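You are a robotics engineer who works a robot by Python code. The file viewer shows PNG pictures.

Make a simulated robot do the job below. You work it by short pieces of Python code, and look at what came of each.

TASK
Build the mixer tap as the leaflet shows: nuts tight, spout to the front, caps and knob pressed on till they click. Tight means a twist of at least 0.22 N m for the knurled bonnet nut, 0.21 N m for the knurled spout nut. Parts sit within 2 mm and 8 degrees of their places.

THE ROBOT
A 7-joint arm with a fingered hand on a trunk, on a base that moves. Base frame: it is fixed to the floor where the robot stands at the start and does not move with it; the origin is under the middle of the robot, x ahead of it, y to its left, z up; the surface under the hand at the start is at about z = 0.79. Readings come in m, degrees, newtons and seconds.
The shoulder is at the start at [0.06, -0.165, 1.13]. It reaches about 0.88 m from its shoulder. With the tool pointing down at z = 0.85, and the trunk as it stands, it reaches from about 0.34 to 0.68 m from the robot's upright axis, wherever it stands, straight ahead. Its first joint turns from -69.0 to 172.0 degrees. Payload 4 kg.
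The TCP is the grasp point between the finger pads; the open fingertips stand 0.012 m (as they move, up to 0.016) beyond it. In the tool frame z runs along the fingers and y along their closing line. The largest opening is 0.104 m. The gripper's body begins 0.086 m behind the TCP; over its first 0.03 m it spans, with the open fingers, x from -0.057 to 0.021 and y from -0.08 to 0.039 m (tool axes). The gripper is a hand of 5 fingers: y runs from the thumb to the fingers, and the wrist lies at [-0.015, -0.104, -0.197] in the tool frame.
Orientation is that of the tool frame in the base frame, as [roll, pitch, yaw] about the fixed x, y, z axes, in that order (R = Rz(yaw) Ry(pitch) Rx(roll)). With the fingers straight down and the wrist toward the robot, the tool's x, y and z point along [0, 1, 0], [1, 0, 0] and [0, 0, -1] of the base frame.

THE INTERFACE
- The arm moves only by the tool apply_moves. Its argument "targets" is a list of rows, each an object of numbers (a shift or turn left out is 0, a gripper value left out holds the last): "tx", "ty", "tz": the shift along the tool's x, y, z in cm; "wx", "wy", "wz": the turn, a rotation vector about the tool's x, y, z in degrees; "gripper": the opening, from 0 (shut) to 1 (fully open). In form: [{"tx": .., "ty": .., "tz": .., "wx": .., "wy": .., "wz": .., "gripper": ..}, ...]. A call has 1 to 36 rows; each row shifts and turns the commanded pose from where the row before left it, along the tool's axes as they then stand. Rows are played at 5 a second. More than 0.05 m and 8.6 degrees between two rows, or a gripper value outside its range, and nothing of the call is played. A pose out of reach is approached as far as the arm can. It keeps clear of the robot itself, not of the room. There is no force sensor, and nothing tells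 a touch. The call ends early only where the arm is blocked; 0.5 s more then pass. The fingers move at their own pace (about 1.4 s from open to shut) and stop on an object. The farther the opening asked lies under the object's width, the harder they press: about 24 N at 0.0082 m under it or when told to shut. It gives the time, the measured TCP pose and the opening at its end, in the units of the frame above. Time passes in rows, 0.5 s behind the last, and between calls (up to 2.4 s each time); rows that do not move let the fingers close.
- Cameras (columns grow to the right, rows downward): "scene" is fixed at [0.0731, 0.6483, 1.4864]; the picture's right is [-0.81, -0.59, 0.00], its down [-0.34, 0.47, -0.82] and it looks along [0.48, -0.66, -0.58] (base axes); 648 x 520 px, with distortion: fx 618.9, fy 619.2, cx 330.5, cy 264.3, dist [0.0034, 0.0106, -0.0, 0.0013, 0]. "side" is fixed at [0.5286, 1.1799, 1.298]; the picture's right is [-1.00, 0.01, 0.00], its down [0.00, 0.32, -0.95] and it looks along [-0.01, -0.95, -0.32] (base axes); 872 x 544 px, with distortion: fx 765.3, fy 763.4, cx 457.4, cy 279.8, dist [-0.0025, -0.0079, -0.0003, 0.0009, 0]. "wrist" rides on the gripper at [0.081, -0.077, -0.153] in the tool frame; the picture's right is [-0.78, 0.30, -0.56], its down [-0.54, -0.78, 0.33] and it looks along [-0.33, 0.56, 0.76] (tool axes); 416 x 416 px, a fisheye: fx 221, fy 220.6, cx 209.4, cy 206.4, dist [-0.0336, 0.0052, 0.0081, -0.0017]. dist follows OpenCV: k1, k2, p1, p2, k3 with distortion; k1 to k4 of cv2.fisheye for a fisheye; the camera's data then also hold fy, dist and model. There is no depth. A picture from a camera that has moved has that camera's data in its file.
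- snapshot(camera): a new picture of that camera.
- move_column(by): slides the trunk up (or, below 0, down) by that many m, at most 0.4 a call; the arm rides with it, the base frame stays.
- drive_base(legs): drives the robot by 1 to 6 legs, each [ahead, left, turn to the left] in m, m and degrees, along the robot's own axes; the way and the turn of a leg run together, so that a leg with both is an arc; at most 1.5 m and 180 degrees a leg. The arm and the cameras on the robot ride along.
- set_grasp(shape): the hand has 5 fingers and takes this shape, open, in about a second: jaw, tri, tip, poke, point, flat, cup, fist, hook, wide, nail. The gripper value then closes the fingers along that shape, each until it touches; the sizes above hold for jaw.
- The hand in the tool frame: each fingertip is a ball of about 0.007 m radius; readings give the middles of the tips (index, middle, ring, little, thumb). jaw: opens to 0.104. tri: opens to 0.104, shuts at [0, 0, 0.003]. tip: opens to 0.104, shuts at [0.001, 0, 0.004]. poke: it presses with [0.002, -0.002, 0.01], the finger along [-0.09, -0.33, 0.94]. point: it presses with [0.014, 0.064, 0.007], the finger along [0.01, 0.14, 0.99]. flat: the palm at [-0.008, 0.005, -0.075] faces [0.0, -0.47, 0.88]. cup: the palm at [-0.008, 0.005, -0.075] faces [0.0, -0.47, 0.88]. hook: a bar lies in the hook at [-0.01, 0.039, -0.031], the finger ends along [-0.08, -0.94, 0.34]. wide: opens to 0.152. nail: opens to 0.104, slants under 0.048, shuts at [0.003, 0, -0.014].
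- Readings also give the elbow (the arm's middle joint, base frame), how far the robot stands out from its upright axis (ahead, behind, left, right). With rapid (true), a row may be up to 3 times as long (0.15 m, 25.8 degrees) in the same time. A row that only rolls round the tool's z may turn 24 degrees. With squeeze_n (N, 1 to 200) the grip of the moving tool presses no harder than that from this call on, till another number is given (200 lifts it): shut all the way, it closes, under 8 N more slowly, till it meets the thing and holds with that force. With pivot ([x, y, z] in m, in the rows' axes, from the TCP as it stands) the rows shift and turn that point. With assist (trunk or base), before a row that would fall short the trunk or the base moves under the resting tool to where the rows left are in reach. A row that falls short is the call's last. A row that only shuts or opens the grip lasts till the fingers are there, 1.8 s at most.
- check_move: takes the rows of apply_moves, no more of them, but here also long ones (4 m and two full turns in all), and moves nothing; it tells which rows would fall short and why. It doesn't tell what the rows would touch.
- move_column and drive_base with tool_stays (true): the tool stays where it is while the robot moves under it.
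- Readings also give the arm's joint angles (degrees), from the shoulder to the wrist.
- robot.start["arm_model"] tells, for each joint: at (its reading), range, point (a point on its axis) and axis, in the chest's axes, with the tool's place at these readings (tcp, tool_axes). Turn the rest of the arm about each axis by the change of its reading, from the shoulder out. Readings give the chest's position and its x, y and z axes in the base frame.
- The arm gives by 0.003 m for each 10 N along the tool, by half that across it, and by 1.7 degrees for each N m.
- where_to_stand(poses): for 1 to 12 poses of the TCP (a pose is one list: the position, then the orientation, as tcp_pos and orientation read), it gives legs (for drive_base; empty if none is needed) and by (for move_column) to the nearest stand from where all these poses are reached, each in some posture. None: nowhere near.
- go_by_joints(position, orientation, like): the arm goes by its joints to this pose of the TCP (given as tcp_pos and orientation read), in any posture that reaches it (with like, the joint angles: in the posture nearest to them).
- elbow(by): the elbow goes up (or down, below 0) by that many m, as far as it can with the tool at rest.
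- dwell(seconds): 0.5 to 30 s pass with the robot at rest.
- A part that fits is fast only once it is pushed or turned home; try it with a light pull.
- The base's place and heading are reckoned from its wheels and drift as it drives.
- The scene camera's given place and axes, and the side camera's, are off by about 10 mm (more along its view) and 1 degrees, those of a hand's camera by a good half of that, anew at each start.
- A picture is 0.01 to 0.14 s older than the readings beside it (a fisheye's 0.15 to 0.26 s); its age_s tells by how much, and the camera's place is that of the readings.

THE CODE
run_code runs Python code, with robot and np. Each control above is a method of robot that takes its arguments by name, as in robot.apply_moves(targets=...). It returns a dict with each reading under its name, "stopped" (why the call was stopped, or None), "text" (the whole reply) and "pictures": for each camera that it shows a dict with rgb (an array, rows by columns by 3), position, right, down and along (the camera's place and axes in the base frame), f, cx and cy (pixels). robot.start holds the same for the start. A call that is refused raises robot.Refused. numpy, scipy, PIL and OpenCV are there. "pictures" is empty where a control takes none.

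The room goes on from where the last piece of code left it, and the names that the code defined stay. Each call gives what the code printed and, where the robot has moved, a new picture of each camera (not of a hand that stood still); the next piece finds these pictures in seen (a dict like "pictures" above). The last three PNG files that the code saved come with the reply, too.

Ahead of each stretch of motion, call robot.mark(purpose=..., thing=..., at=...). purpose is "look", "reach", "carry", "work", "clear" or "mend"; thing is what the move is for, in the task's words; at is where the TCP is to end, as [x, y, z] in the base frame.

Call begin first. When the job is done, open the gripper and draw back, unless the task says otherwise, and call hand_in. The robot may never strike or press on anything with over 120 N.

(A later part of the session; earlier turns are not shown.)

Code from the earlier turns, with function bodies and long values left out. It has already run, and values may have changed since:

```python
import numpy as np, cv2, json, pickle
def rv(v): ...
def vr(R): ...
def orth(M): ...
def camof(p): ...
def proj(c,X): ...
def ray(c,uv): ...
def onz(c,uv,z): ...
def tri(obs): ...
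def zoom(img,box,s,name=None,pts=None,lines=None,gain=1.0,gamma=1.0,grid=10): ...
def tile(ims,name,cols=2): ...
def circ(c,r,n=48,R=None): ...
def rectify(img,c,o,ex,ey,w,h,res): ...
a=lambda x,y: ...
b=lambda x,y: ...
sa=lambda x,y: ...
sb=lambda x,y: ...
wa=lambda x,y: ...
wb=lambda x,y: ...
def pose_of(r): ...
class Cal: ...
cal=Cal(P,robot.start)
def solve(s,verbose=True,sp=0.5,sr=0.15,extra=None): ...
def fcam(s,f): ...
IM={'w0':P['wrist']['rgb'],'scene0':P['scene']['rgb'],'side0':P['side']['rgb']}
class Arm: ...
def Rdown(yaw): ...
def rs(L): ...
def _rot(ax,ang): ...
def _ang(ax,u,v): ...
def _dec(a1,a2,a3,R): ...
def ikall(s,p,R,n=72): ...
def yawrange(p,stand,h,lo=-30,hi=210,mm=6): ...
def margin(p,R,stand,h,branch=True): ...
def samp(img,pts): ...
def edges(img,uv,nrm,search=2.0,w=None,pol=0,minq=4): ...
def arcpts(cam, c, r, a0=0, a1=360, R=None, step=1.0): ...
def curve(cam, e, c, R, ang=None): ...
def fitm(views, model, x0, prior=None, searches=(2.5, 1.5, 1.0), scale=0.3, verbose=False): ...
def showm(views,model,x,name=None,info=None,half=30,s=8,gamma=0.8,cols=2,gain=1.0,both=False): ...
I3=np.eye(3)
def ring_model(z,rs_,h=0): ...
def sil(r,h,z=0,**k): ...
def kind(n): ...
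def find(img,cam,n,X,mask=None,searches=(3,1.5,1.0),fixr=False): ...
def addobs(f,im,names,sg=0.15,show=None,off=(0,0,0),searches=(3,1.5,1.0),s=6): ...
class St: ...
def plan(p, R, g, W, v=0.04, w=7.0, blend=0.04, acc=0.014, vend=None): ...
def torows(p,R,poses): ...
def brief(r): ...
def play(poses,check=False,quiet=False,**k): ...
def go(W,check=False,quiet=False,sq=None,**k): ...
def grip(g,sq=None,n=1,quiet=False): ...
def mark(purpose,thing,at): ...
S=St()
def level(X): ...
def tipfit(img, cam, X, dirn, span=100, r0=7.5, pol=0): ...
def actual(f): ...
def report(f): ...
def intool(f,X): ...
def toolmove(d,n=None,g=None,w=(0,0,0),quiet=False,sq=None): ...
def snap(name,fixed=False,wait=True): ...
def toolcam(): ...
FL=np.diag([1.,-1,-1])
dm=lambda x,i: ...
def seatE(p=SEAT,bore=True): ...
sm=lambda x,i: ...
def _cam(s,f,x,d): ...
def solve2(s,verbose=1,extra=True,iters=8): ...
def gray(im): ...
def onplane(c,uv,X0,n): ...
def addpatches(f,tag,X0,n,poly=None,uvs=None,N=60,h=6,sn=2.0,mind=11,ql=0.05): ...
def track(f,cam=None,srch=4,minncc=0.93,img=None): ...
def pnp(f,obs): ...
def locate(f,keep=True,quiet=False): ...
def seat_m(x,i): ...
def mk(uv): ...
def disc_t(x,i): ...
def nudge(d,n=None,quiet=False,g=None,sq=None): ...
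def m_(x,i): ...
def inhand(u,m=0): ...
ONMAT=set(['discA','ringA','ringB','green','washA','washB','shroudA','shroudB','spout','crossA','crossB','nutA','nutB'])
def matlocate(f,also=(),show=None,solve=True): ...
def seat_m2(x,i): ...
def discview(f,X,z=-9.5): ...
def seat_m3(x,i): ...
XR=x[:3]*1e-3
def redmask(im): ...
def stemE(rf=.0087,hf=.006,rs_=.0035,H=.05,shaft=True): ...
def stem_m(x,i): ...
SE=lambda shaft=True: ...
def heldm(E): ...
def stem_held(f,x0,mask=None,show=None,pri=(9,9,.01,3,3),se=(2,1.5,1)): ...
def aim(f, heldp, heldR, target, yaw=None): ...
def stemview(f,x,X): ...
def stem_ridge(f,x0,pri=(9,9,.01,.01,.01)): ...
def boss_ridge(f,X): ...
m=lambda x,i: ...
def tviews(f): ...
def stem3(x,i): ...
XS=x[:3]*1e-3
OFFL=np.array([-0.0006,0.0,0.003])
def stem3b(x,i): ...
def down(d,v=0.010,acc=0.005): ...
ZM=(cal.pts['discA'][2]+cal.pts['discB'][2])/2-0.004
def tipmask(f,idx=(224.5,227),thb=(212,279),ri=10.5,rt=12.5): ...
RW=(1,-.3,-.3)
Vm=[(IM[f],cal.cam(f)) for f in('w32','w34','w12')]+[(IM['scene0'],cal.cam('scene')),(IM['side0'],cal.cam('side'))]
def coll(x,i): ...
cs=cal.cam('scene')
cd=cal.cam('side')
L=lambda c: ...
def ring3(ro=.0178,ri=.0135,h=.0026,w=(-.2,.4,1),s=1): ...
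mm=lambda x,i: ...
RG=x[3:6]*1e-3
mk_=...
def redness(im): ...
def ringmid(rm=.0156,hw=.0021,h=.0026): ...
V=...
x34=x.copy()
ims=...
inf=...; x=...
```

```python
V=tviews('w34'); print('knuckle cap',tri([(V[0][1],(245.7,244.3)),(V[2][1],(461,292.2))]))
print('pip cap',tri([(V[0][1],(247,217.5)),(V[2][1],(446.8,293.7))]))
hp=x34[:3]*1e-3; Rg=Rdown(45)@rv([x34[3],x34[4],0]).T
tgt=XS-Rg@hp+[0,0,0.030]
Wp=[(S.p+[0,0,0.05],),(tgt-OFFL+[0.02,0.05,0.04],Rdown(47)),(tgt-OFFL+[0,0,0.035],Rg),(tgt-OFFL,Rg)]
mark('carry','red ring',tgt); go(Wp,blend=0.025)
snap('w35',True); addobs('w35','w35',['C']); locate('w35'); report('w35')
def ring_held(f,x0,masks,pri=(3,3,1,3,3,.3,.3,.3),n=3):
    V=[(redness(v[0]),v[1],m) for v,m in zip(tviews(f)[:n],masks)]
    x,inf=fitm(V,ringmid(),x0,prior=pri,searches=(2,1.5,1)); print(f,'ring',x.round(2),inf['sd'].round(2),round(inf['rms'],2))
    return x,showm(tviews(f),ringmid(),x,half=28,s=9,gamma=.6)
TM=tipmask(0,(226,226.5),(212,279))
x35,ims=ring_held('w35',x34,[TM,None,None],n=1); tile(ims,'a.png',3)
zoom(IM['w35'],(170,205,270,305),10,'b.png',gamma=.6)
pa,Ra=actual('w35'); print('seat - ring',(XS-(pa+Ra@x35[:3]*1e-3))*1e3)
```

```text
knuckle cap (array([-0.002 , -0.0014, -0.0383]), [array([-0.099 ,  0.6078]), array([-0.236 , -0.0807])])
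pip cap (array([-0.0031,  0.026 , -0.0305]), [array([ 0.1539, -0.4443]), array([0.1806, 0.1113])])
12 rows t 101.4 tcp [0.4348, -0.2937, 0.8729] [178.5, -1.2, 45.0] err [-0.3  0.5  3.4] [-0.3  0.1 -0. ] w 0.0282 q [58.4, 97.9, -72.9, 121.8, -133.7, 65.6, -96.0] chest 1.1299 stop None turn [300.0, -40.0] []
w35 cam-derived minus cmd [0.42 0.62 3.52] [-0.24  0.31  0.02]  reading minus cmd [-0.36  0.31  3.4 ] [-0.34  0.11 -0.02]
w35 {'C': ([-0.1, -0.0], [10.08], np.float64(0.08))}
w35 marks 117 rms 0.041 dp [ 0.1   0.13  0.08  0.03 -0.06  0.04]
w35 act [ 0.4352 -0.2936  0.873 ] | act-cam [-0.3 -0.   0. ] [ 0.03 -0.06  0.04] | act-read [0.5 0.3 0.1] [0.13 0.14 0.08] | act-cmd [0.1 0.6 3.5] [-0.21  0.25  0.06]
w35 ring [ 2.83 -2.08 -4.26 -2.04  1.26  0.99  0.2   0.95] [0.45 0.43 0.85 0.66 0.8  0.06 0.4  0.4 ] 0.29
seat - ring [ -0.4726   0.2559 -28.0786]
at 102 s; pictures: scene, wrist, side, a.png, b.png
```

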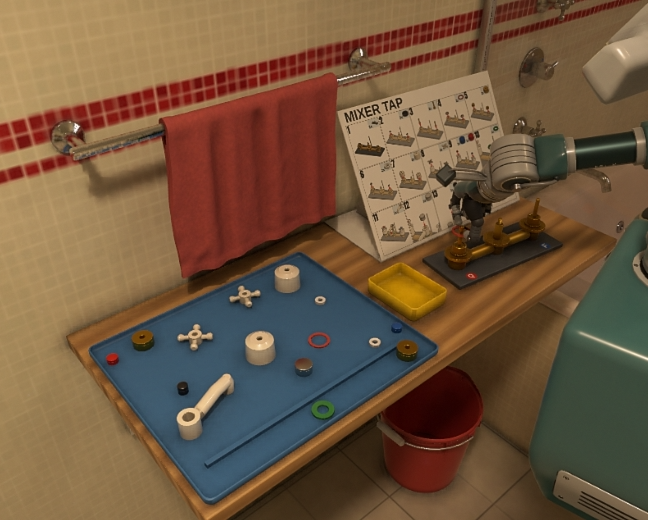

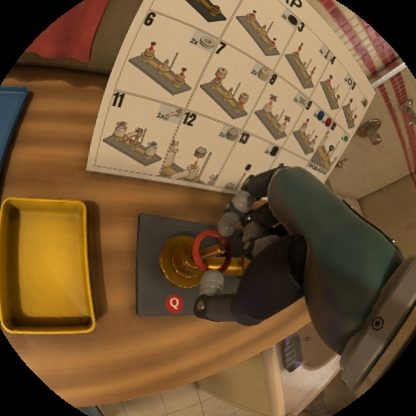

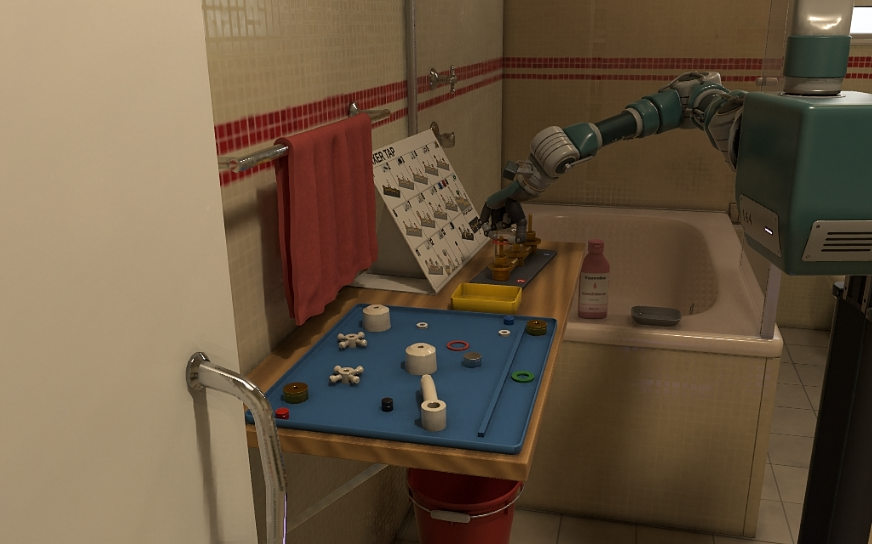

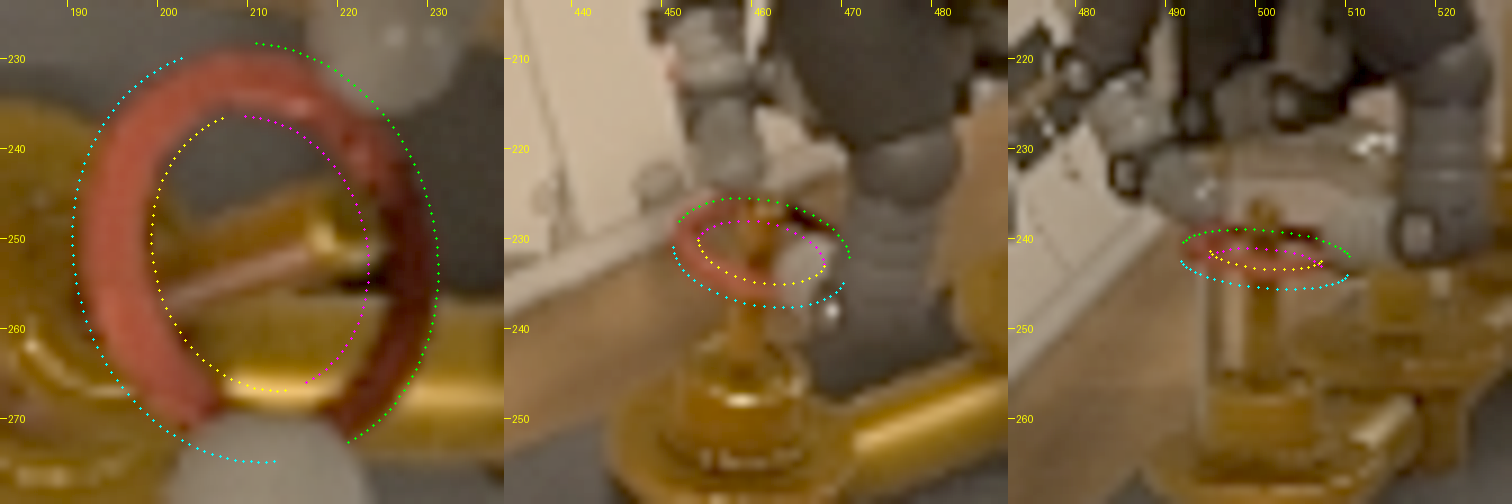

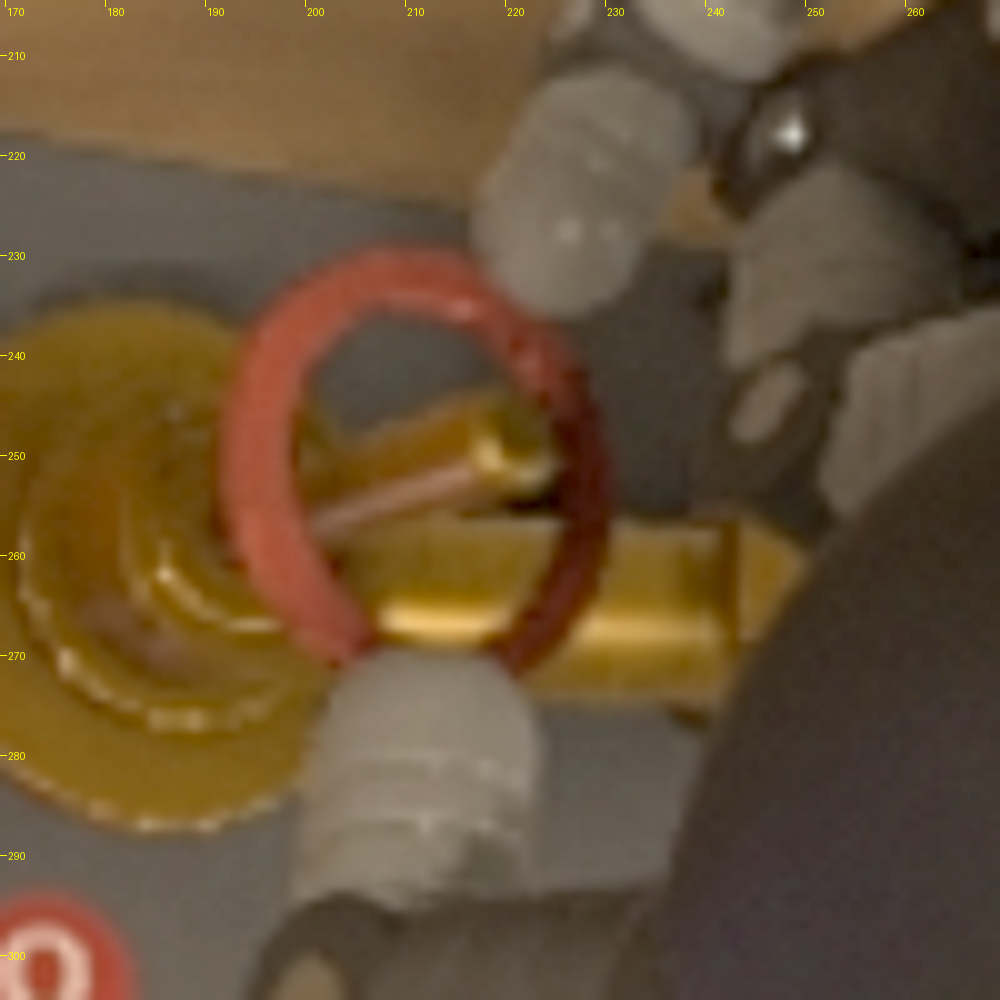

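```python
def redness(im):
    f=im.astype(np.float32); r=(f[...,0]-1.45*f[...,1]+.5*f[...,2])/(f[...,0]+f[...,1]+15); return np.repeat((np.clip(r,0.1,0.32)*400)[...,None],3,2)
x34b,_=ring_held('w34',x34,[TM,lambda uv:(uv[:,0]<351)|(uv[:,1]<300),lambda uv:(uv[:,0]<466)])
x35,ims=ring_held('w35',x34b,[TM,lambda uv:(uv[:,0]<461),lambda uv:(uv[:,0]<504)],pri=(3,3,.3,2,2,.3,.3,.3))
xr=x35.copy()
pa,Ra=actual('w35'); d=XS+[0,0,0.003]-(pa+Ra@xr[:3]*1e-3); print(d*1e3)
mark('carry','red ring',pa+d); go([(S.p+d*[1,1,.5],),(S.p+d,)],v=0.010,acc=0.005)
snap('w36',True); addobs('w36','w36',['C']); locate('w36'); report('w36')
x36,ims2=ring_held('w36',xr,[TM,lambda uv:(uv[:,0]<459),lambda uv:(uv[:,0]<504)],pri=(3,3,.3,2,2,.3,.3,.3)); tile(ims+ims2,'b.png',3)
def ringview(f,x,X,ri=.0135,ro=.0178,rb=.0127):
    pa,Ra=actual(f); Xf=pa+Ra@(x[:3]*1e-3); Rf=Ra@rv([x[3],x[4],0])@FL; print('seat - ring',(X-Xf)*1e3,'axis',Rf[:,2]); c=cal.cam(f); u=np.round(proj(c,Xf))
    L=[proj(c,circ(X,rb,48)),proj(c,circ(Xf+Rf[:,2]*.0013,ri,48,Rf)),proj(c,circ(Xf+Rf[:,2]*.0013,ro,48,Rf))]; box=(u[0]-28,u[1]-28,u[0]+28,u[1]+28)
    tile([zoom(IM[f],box,11,gamma=.55),zoom(IM[f],box,11,gamma=.55,lines=L)],'a.png'); return Xf
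Xf=ringview('w36',x36,XS)
```

```text
w34 ring [ 3.66 -2.38 -6.59  1.45 -1.64  0.27  0.56  0.91] [0.14 0.15 0.25 0.48 0.41 0.04 0.19 0.23] 0.26
w35 ring [ 3.58 -2.84 -5.85 -1.18  2.6   0.79  1.42  0.98] [0.16 0.17 0.3  0.54 0.4  0.05 0.27 0.36] 0.31
[ -0.4203  -0.8159 -26.6678]
5 rows t 103.2 tcp [0.4322, -0.2956, 0.8474] [178.7, -1.7, 45.0] err [-2.4 -0.6  4.6] [ 0.2 -0.1 -0. ] w 0.0282 q [56.0, 97.1, -75.5, 120.6, -137.5, 62.0, -92.6] chest 1.1299 stop None turn [300.0, -40.0] []
w36 cam-derived minus cmd [-0.28 -0.01  4.21] [ 0.12 -0.12  0.04]  reading minus cmd [-2.44 -0.47  4.66] [ 0.09 -0.17 -0.02]
w36 {'C': ([-0.7, -0.1], [10.08], np.float64(0.06))}
w36 marks 115 rms 0.038 dp [ 0.73  0.01 -0.28  0.03  0.03  0.  ]
w36 act [ 0.434  -0.2953  0.847 ] | act-cam [-0.3 -0.2 -0.1] [0.03 0.03 0.  ] | act-read [ 1.8  0.2 -0.5] [0.06 0.09 0.06] | act-cmd [-0.6 -0.2  4.2] [ 0.15 -0.09  0.04]
w36 ring [ 3.53 -2.92 -5.29 -2.55  2.83  1.01  1.56  1.78] [0.16 0.16 0.27 0.61 0.49 0.06 0.26 0.59] 0.36
seat - ring [ 0.8723  0.8461 -3.0893] axis [-0.1029 -0.0082  0.9947]
at 104 s; pictures: scene, wrist, side, b.png, a.png
```

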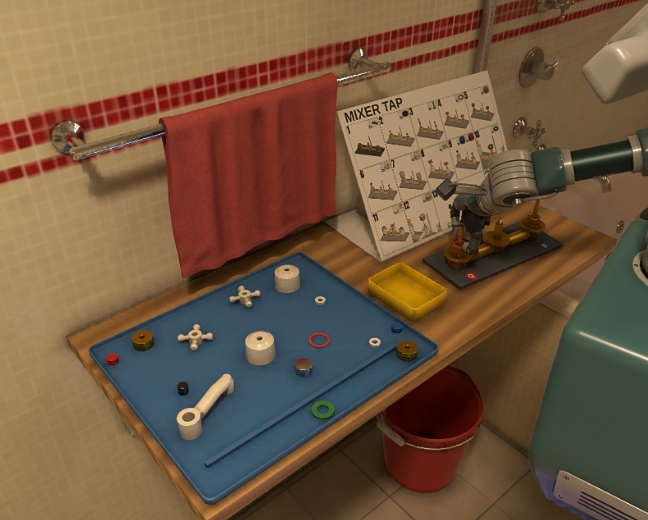

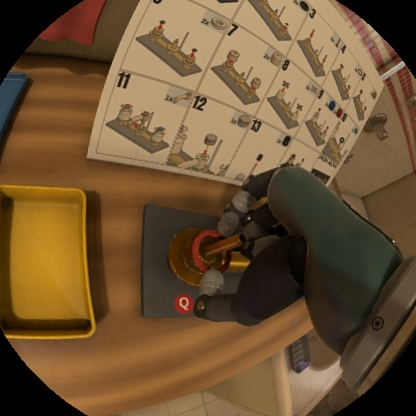

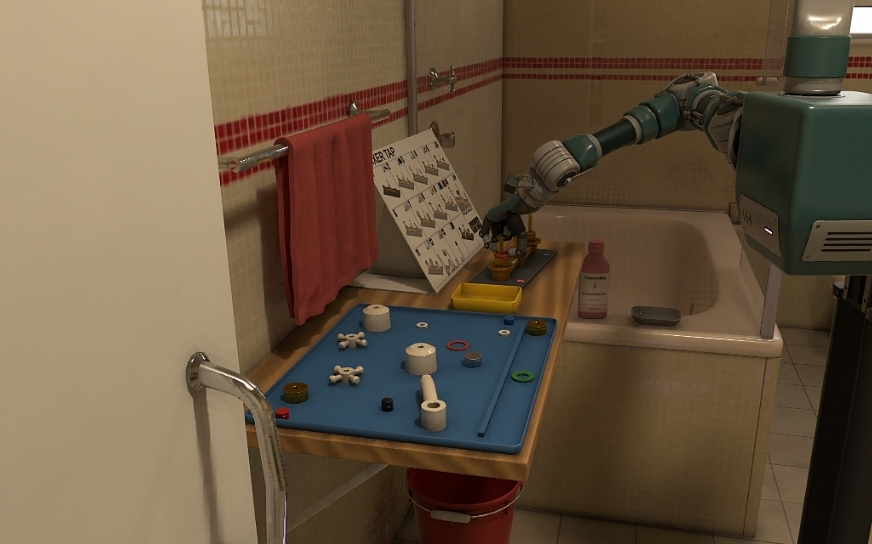

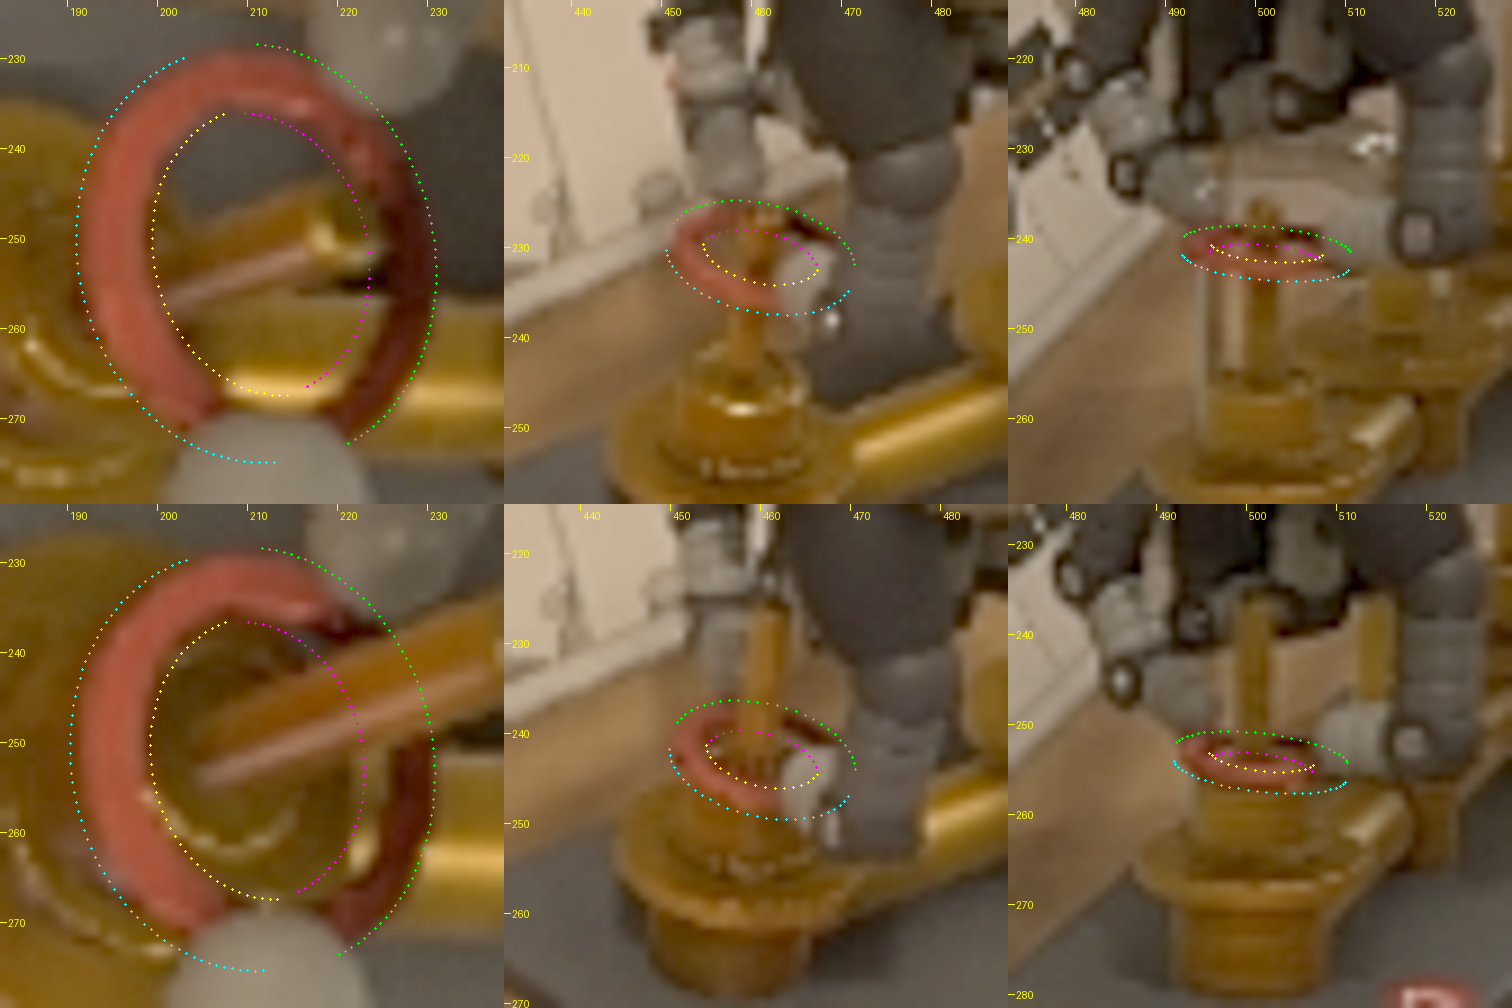

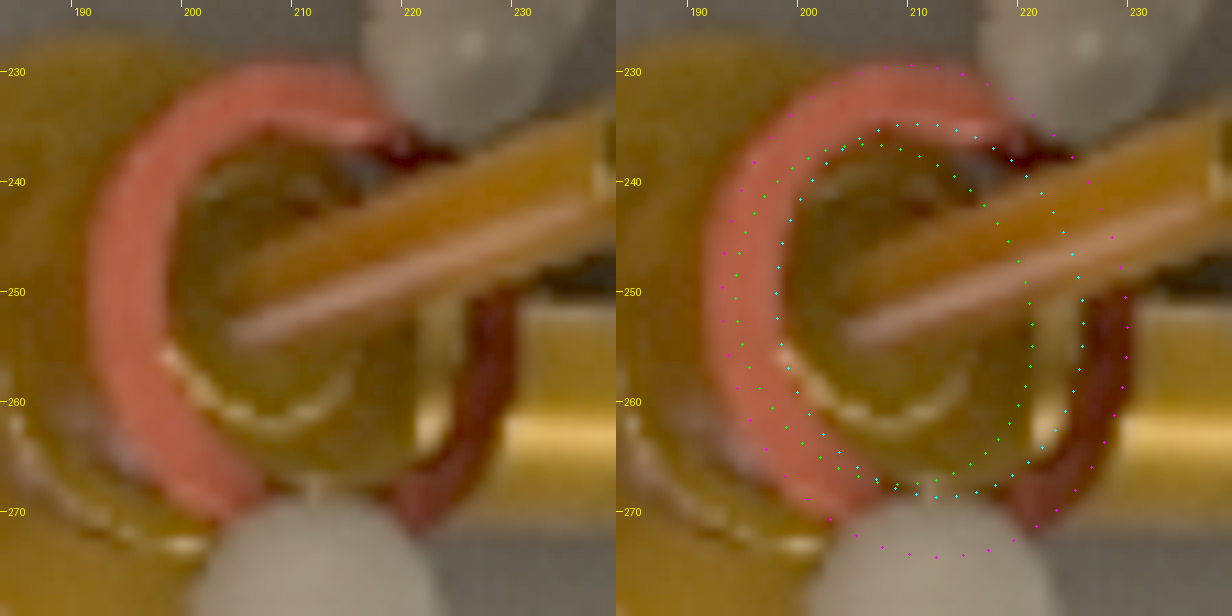

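```python
xr=np.array([3.6,-2.55,-6.1,0.5,0,.5,1,1])
mark('carry','red ring',actual('w36')[0]+[0,0,-0.016])
d=np.array([0.6,1.0,0])*1e-3
play([(S.p+d+[0,0,-z*1e-3],S.R,0) for z in(1.2,3.2,5.5,8)])
snap('w37',True); addobs('w37','w37',['C']); locate('w37'); report('w37')
Xf=ringview('w37',xr,XS)
tile(showm(tviews('w37'),ringmid(),xr,half=28,s=9,gamma=.6,both=True),'b.png',2)
```

```text
4 rows t 104.9 tcp [0.4345, -0.2943, 0.8381] [178.6, -1.7, 45.0] err [-0.7 -0.3  3.3] [ 0.1 -0.2 -0. ] w 0.029 q [55.2, 96.4, -76.1, 120.2, -138.9, 61.3, -91.4] chest 1.1299 stop None turn [300.0, -40.0] []
w37 cam-derived minus cmd [ 0.56 -1.07  3.43] [ 0.21 -0.01  0.1 ]  reading minus cmd [-0.84 -0.17  3.46] [ 0.16 -0.1  -0.02]
w37 {'C': ([-0.1, 0.0], [10.05], np.float64(0.07))}
w37 marks 116 rms 0.049 dp [-0.06  0.05  0.04 -0.04 -0.09 -0.06]
w37 act [ 0.435  -0.2946  0.8383] | act-cam [-0.8  0.5  0.1] [-0.04 -0.09 -0.06] | act-read [ 0.6 -0.4  0. ] [0.01 0.   0.06] | act-cmd [-0.2 -0.6  3.5] [ 0.16 -0.1   0.04]
seat - ring [-0.438   0.4023  4.7565] axis [-0.0308 -0.0112  0.9995]
at 105 s; pictures: scene, wrist, side, a.png, b.png
```

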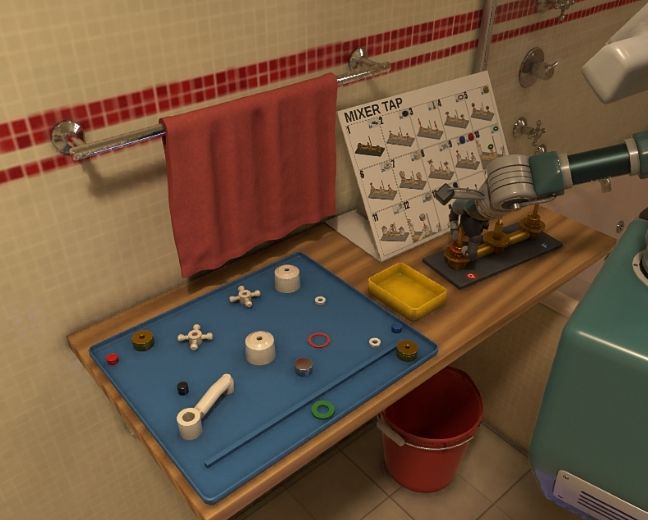

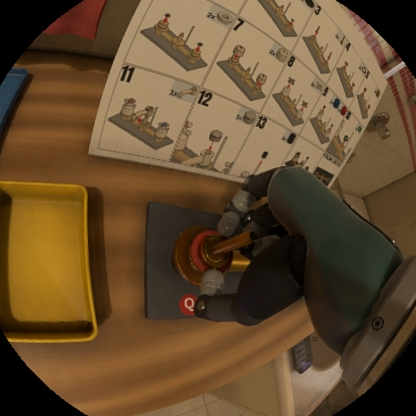

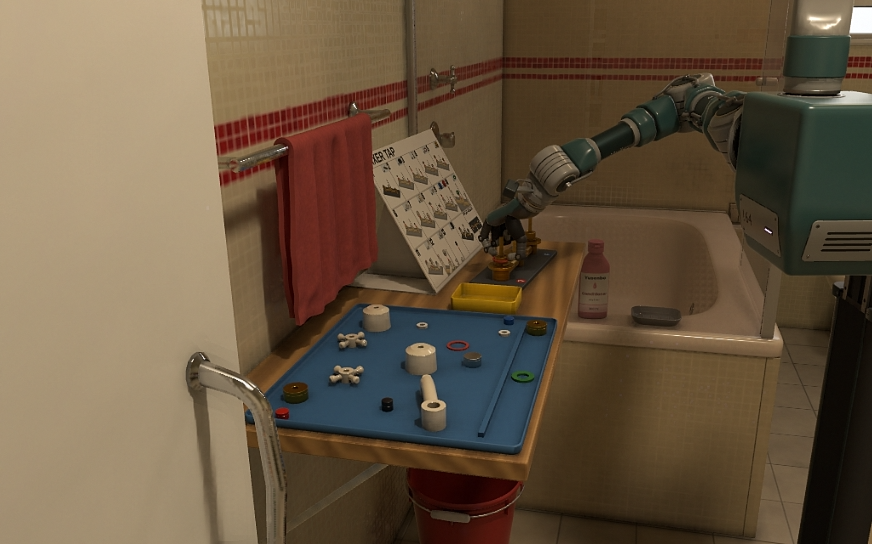

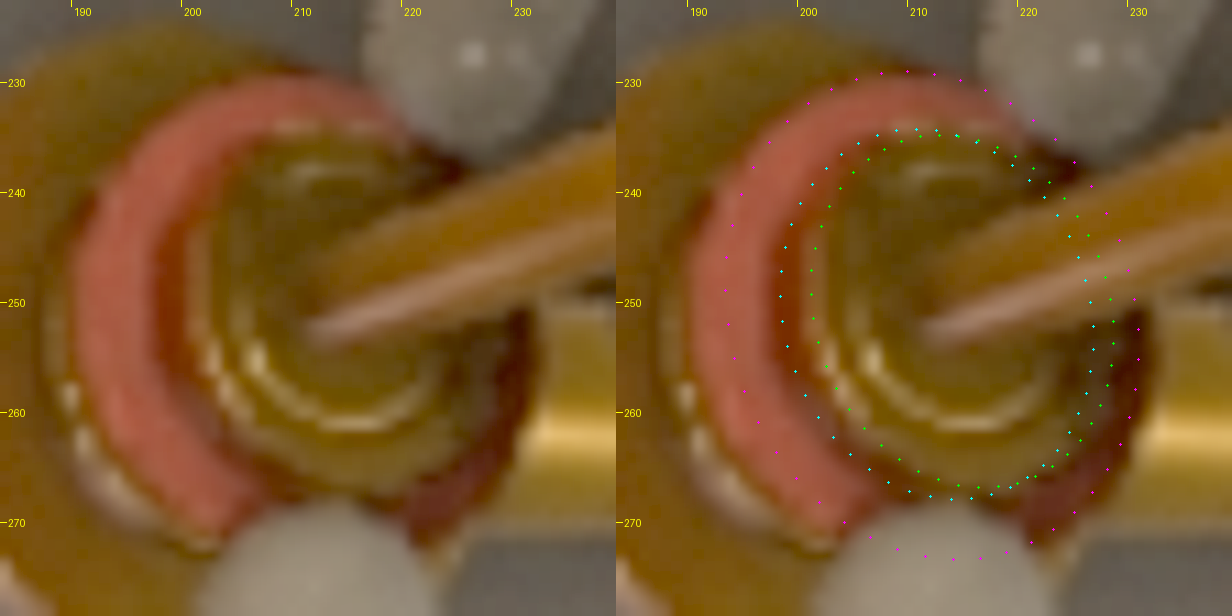

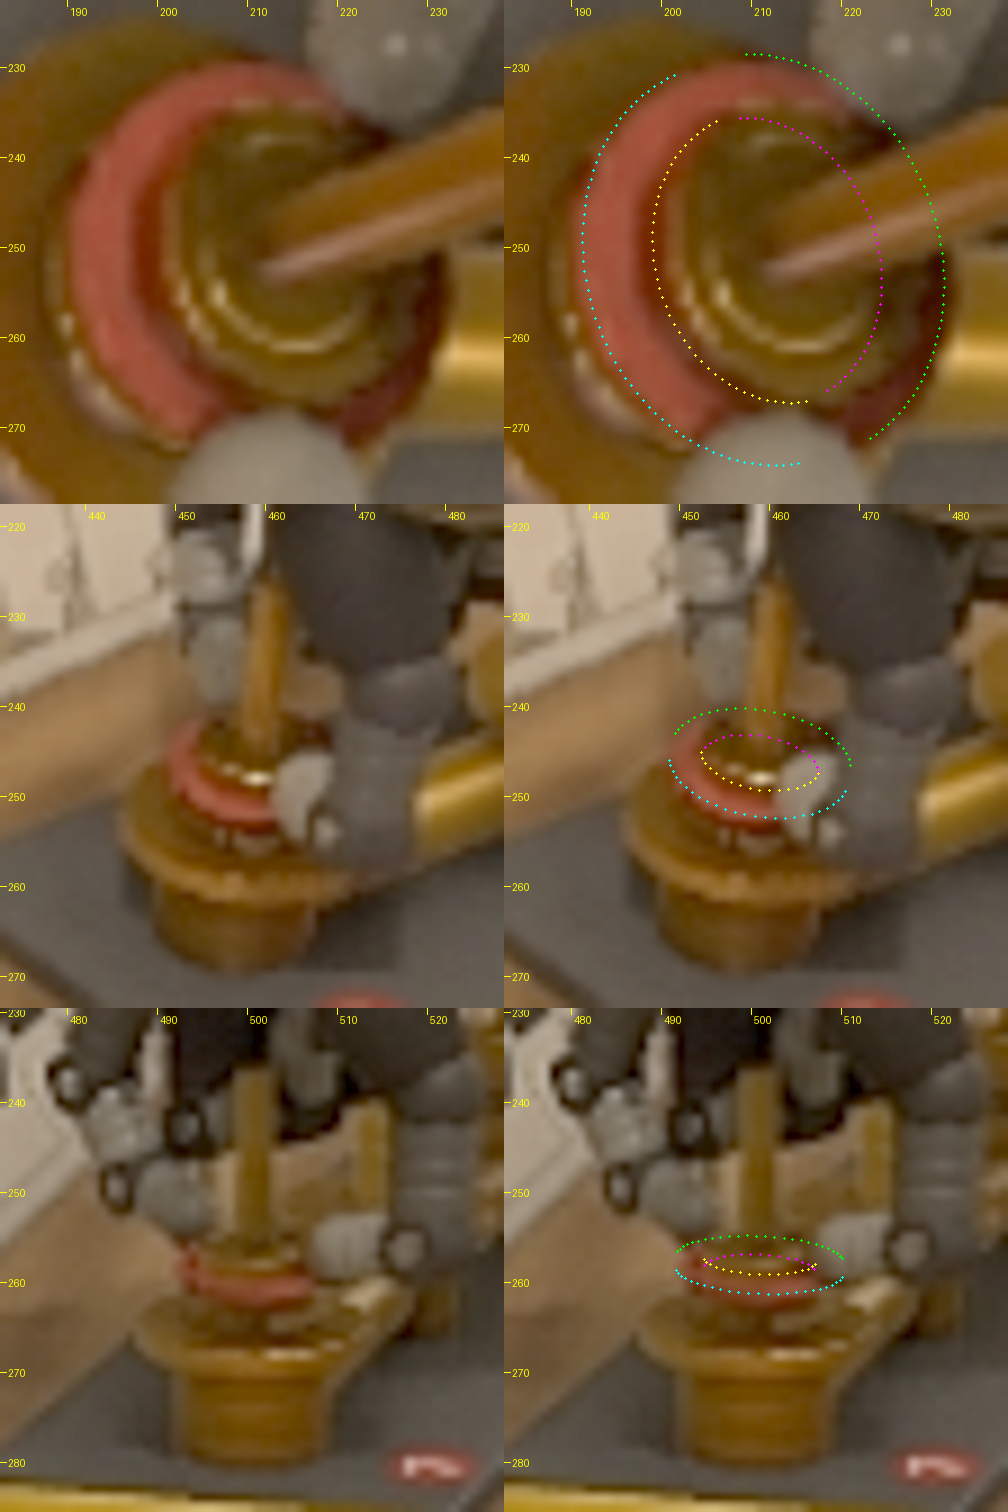

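```python
d=np.array([-0.35,0.1,0])*1e-3
play([(S.p+d+[0,0,-z*1e-3],S.R,0) for z in(2,4,5.5)])
mark('clear','red ring',actual('w37')[0]+[0,0,0.05])
grip(0.42)
snap('w38',True); addobs('w38','w38',['C']); locate('w38'); report('w38')
def seated(f,X,z=-12.8,masks=(None,None,None)):
    V=[(IM[f],cal.cam(f)),(IM['scene'+f],cal.cam('scene')),(IM['side'+f],cal.cam('side'))]; ims=[]
    for im,c in V:
        Xc=X+[0,0,z*1e-3]; u=np.round(proj(c,Xc)); h=28 if c['model']=='fisheye' else 18; box=(u[0]-h,u[1]-h,u[0]+h,u[1]+h); s=252//h
        L=[proj(c,circ(Xc+[0,0,.0013],.0178,40)),proj(c,circ(Xc+[0,0,.0013],.0135,40)),proj(c,circ(X,.0127,40))]
        ims+=[zoom(im,box,s,gamma=.6),zoom(im,box,s,gamma=.6,lines=L)]
    tile(ims[0::2]+ims[1::2],'a.png',3)
seated('w38',XS)
```

```text
3 rows t 106.3 tcp [0.4351, -0.2941, 0.8337] [178.7, -1.7, 45.0] err [ 0.2 -0.2  4.4] [ 0.2 -0.1 -0. ] w 0.0282 q [54.8, 96.1, -76.5, 119.8, -139.5, 61.0, -90.9] chest 1.1299 stop None turn [300.0, -40.0] []
1 rows t 107.8 tcp [0.4346, -0.2942, 0.8336] [178.7, -1.7, 45.0] err [-0.3 -0.3  4.3] [ 0.2 -0.1 -0. ] w 0.043 q [54.8, 96.0, -76.5, 119.9, -139.6, 61.0, -90.8] chest 1.1299 stop None turn [300.0, -40.0] []
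w38 cam-derived minus cmd [ 1.24 -0.54  2.97] [ 0.14 -0.26  0.2 ]  reading minus cmd [-0.29 -0.27  4.36] [ 0.09 -0.17 -0.02]
w38 {'C': ([0.5, -0.2], [10.07], np.float64(0.07))}
w38 marks 117 rms 0.05 dp [-0.37  0.4   0.34  0.01  0.16 -0.15]
w38 act [ 0.435  -0.2939  0.8333] | act-cam [-1.1  0.5  1. ] [ 0.01  0.16 -0.15] | act-read [ 0.4  0.3 -0.4] [0.06 0.07 0.07] | act-cmd [0.1 0.  4. ] [ 0.15 -0.1   0.05]
at 108 s; pictures: scene, wrist, side, a.png
```

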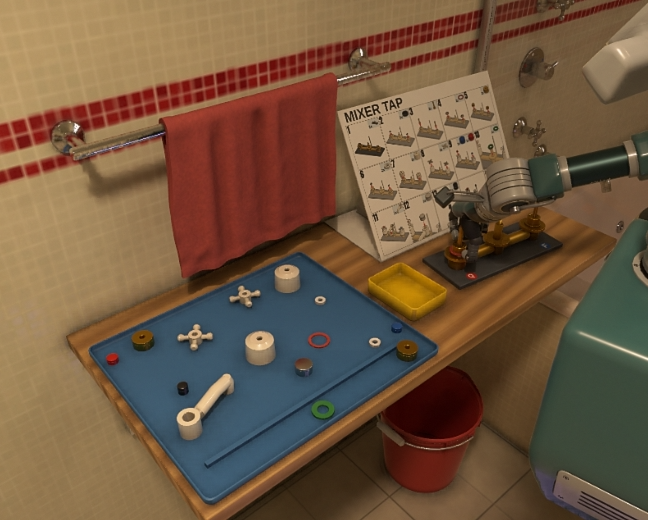

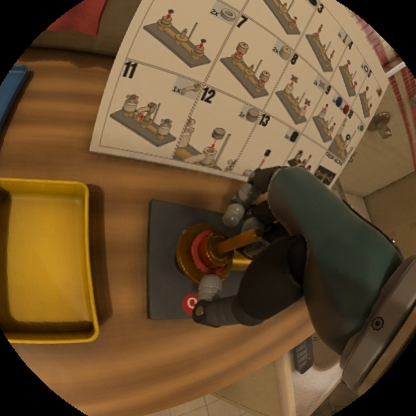

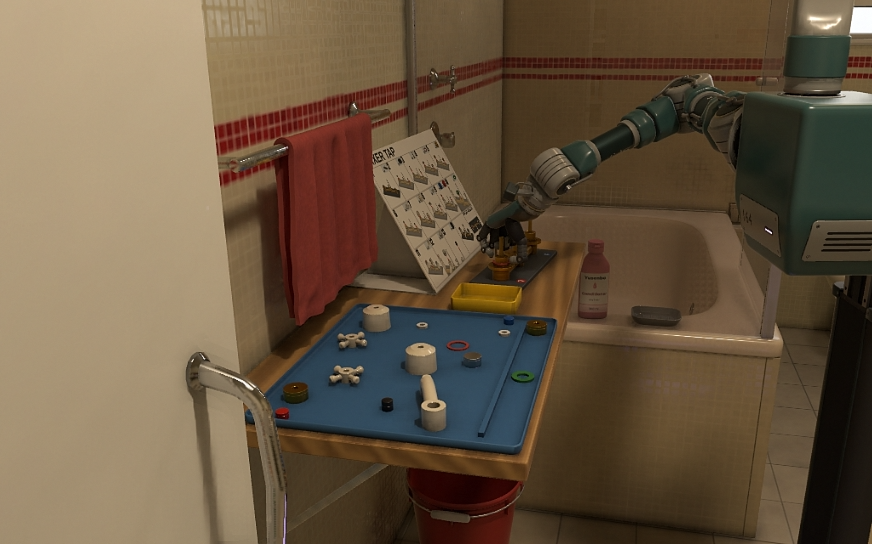

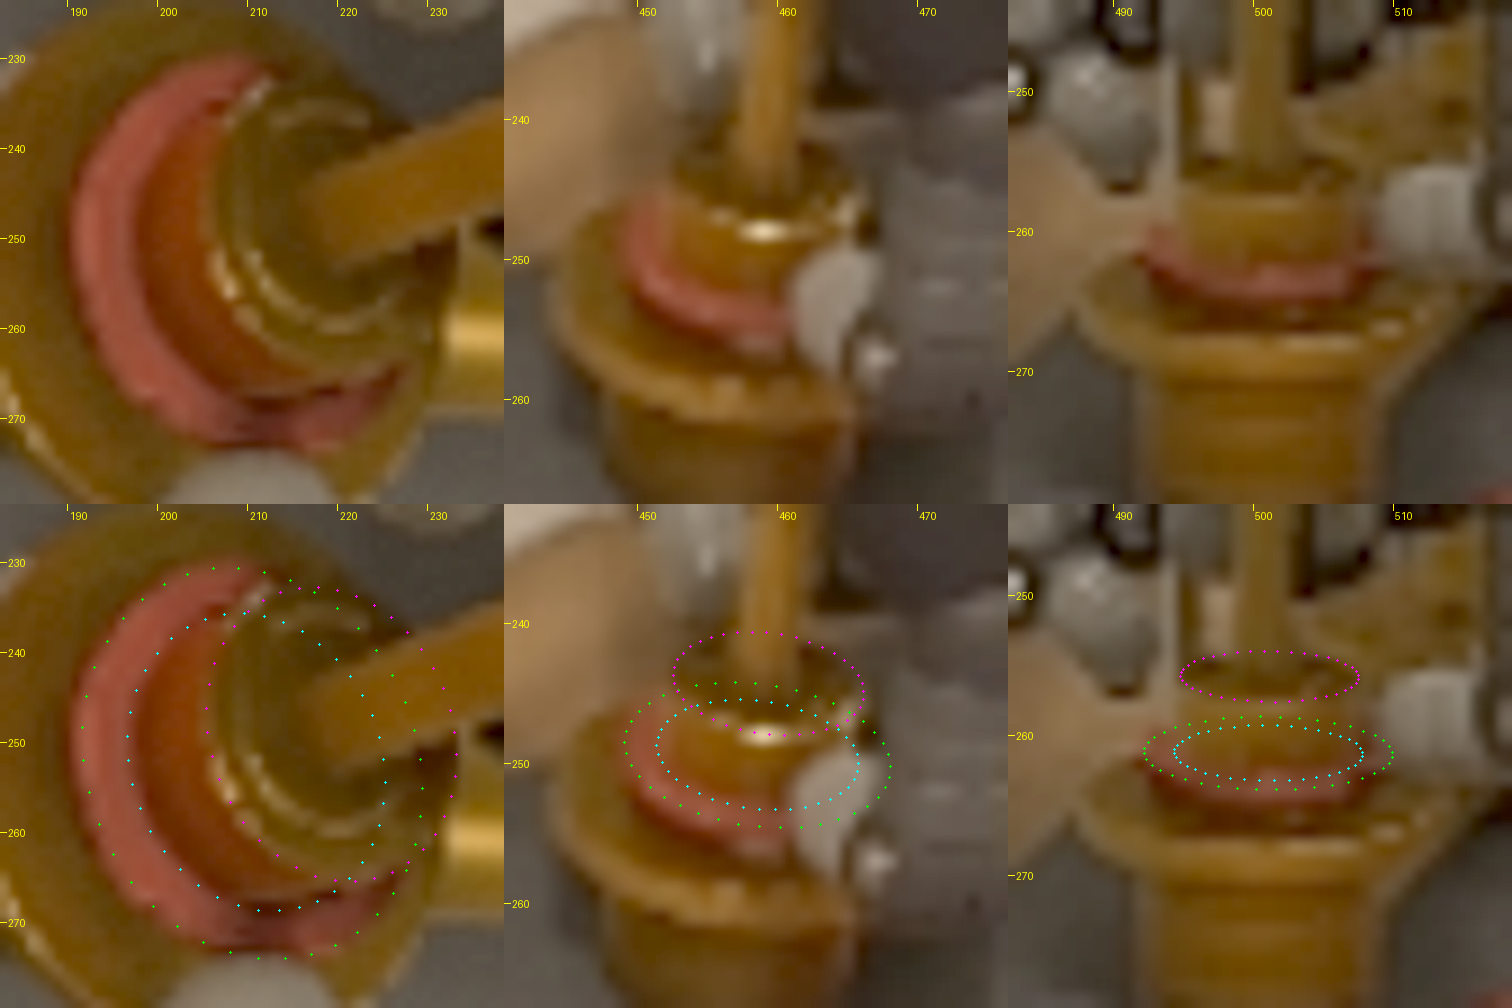

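```python
Rg=Rdown(52); tgt=cal.pts['ringA']-Rg@np.array([0.004,0,0]); tgt[2]=ZM-0.007+0.018; OFFM=np.array([0.0,-0.0005,0.003])
mark('reach','red ring',tgt)
go([(S.p+[0,0,0.085],),(tgt-OFFM+[-0.01,-0.03,0.06],Rg,0.43),(tgt-OFFM,Rg,0.43)],blend=0.022)
snap('w39',True); matlocate('w39',also=['ringA'])
d=intool('w39',[*cal.pts['ringA'][:2],ZM])*1e3-np.array([3.8,-1.0,-7.6]); print(d)
mark('reach','red ring',actual('w39')[0]+S.R@d*1e-3)
down(d)
r=grip(0,sq=5,n=4)
snap('w40'); ONMAT.discard('ringA'); matlocate('w40'); mb=intool('w40',[*cal.pts['ringA'][:2],ZM])*1e3; print('mat in tool',mb)
mark('carry','red ring',S.p+[0,0,0.032])
r=toolmove([0,0,-32],4)
snap('w41',True); matlocate('w41')
tile([zoom(IM[f],(185,210,255,290),9,gamma=.6) for f in('w40','w41')],'a.png')
x41,ims=ring_held('w41',x34b,[TM,None,None],pri=(3,3,3,5,5,.3,.3,.3)); tile(ims,'b.png',3)
```

```text
15 rows t 111.7 tcp [0.5237, 0.0308, 0.8047] [179.7, 0.0, 51.7] err [ 0.5 -1.1  2.6] [-0.2 -0.2 -0.3] w 0.0438 q [66.0, 42.2, -84.9, 115.5, -146.0, 100.7, -71.5] chest 1.1294 stop None turn [270.0, -80.0] []
w39 cam-derived minus cmd [ 1.27 -2.31  2.84] [-0.13 -0.12 -0.28]  reading minus cmd [ 0.38 -1.28  2.97] [-0.19 -0.24 -0.3 ]
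w39 {'crossA': ([-0.1, -1.1], [4.42], np.float64(0.11)), 'crossB': ([-0.3, -0.9], [3.99], np.float64(0.15)), 'nutB': ([-0.7, -1.1], [16.9], np.float64(0.19)), 'ringA': ([-0.1, -0.9], [17.95, 13.57], np.float64(0.22)), 'shroudA': ([0.1, -0.9], [4.73], np.float64(0.18)), 'shroudB': ([0.0, -1.3], [4.34], np.float64(0.12))}
w39 marks 0 rms 0.076 dp [ 0.13  0.78 -0.2   0.04 -0.07  0.08]
w39 act [0.5241 0.0308 0.8049] | act-cam [-0.4  1.2 -0.1] [ 0.03 -0.06  0.08] | act-read [ 0.5  0.2 -0.2] [0.09 0.05 0.1 ] | act-cmd [ 0.9 -1.1  2.7] [-0.09 -0.18 -0.2 ]
[ 0.0552 -0.1534 18.3266]
4 rows t 113.3 tcp [0.5237, 0.033, 0.788] [179.7, 0.0, 51.7] err [0.6 1.  4.2] [-0.2 -0.2 -0.3] w 0.0438 q [64.6, 41.7, -86.1, 114.2, -147.8, 99.1, -70.7] chest 1.1295 stop None turn [270.0, -80.0] []
4 rows t 114.6 tcp [0.5236, 0.033, 0.7868] [179.7, 0.0, 51.7] err [0.5 1.  3. ] [-0.2 -0.2 -0.3] w 0.0302 q [64.5, 41.7, -86.2, 114.2, -147.8, 99.1, -70.6] chest 1.1291 stop None turn [270.0, -80.0] []
w40 cam-derived minus cmd [1.17 0.83 2.05] [-0.07 -0.13 -0.19]  reading minus cmd [0.47 1.08 3.1 ] [-0.19 -0.24 -0.3 ]
w40 {'crossA': ([-0.2, -0.1], [4.44], np.float64(0.1)), 'crossB': ([-0.4, 0.7], [4.21], np.float64(0.16)), 'nutB': ([1.0, 0.8], [16.8], np.float64(0.17)), 'shroudA': ([0.3, 0.1], [4.74], np.float64(0.24)), 'shroudB': ([-0.4, 1.2], [4.54], np.float64(0.29))}
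w40 marks 0 rms 0.023 dp [-0.51 -0.11  0.51 -0.04 -0.04  0.03]
w40 act [0.5235 0.0329 0.7868] | act-cam [-0.8  0.   1. ] [-0.03 -0.03  0.02] | act-read [-0.1 -0.2 -0.1] [0.09 0.07 0.14] | act-cmd [0.4 0.9 3. ] [-0.1  -0.17 -0.16]
mat in tool [ 2.6516  0.7332 -7.2764]
4 rows t 117.1 tcp [0.5233, 0.0316, 0.8182] [179.7, 0.0, 51.7] err [ 0.2 -0.4  2.4] [-0.2 -0.2 -0.3] w 0.0294 q [70.4, 42.7, -87.6, 116.8, -142.7, 100.8, -69.9] chest 1.1285 stop None turn [260.0, -80.0] []
w41 cam-derived minus cmd [-0.68  0.04  2.58] [-0.13 -0.1  -0.21]  reading minus cmd [-0.93 -1.12  2.2 ] [-0.19 -0.24 -0.3 ]
w41 {'crossA': ([-0.8, -0.3], [4.36], np.float64(0.1)), 'crossB': ([-0.9, 0.1], [3.98], np.float64(0.12)), 'nutB': ([-0.6, -0.5], [16.87], np.float64(0.18)), 'shroudA': ([-0.5, -0.2], [4.64], np.float64(0.14)), 'shroudB': ([-0.4, 0.2], [4.41], np.float64(0.12))}
w41 marks 0 rms 0.061 dp [ 0.35  0.24  0.06  0.02 -0.1  -0.01]
w41 act [0.5227 0.0317 0.8183] | act-cam [ 0.2 -0.4 -0.1] [ 0.03 -0.09 -0.01] | act-read [0.5 0.8 0.3] [0.08 0.05 0.08] | act-cmd [-0.5 -0.3  2.5] [-0.11 -0.19 -0.22]
w41 ring [ 2.69 -0.86 -7.75  0.57 -3.4   0.47  0.39  0.72] [0.12 0.15 0.21 0.53 0.42 0.04 0.18 0.22] 0.31
at 118 s; pictures: scene, wrist, side, a.png, b.png
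```

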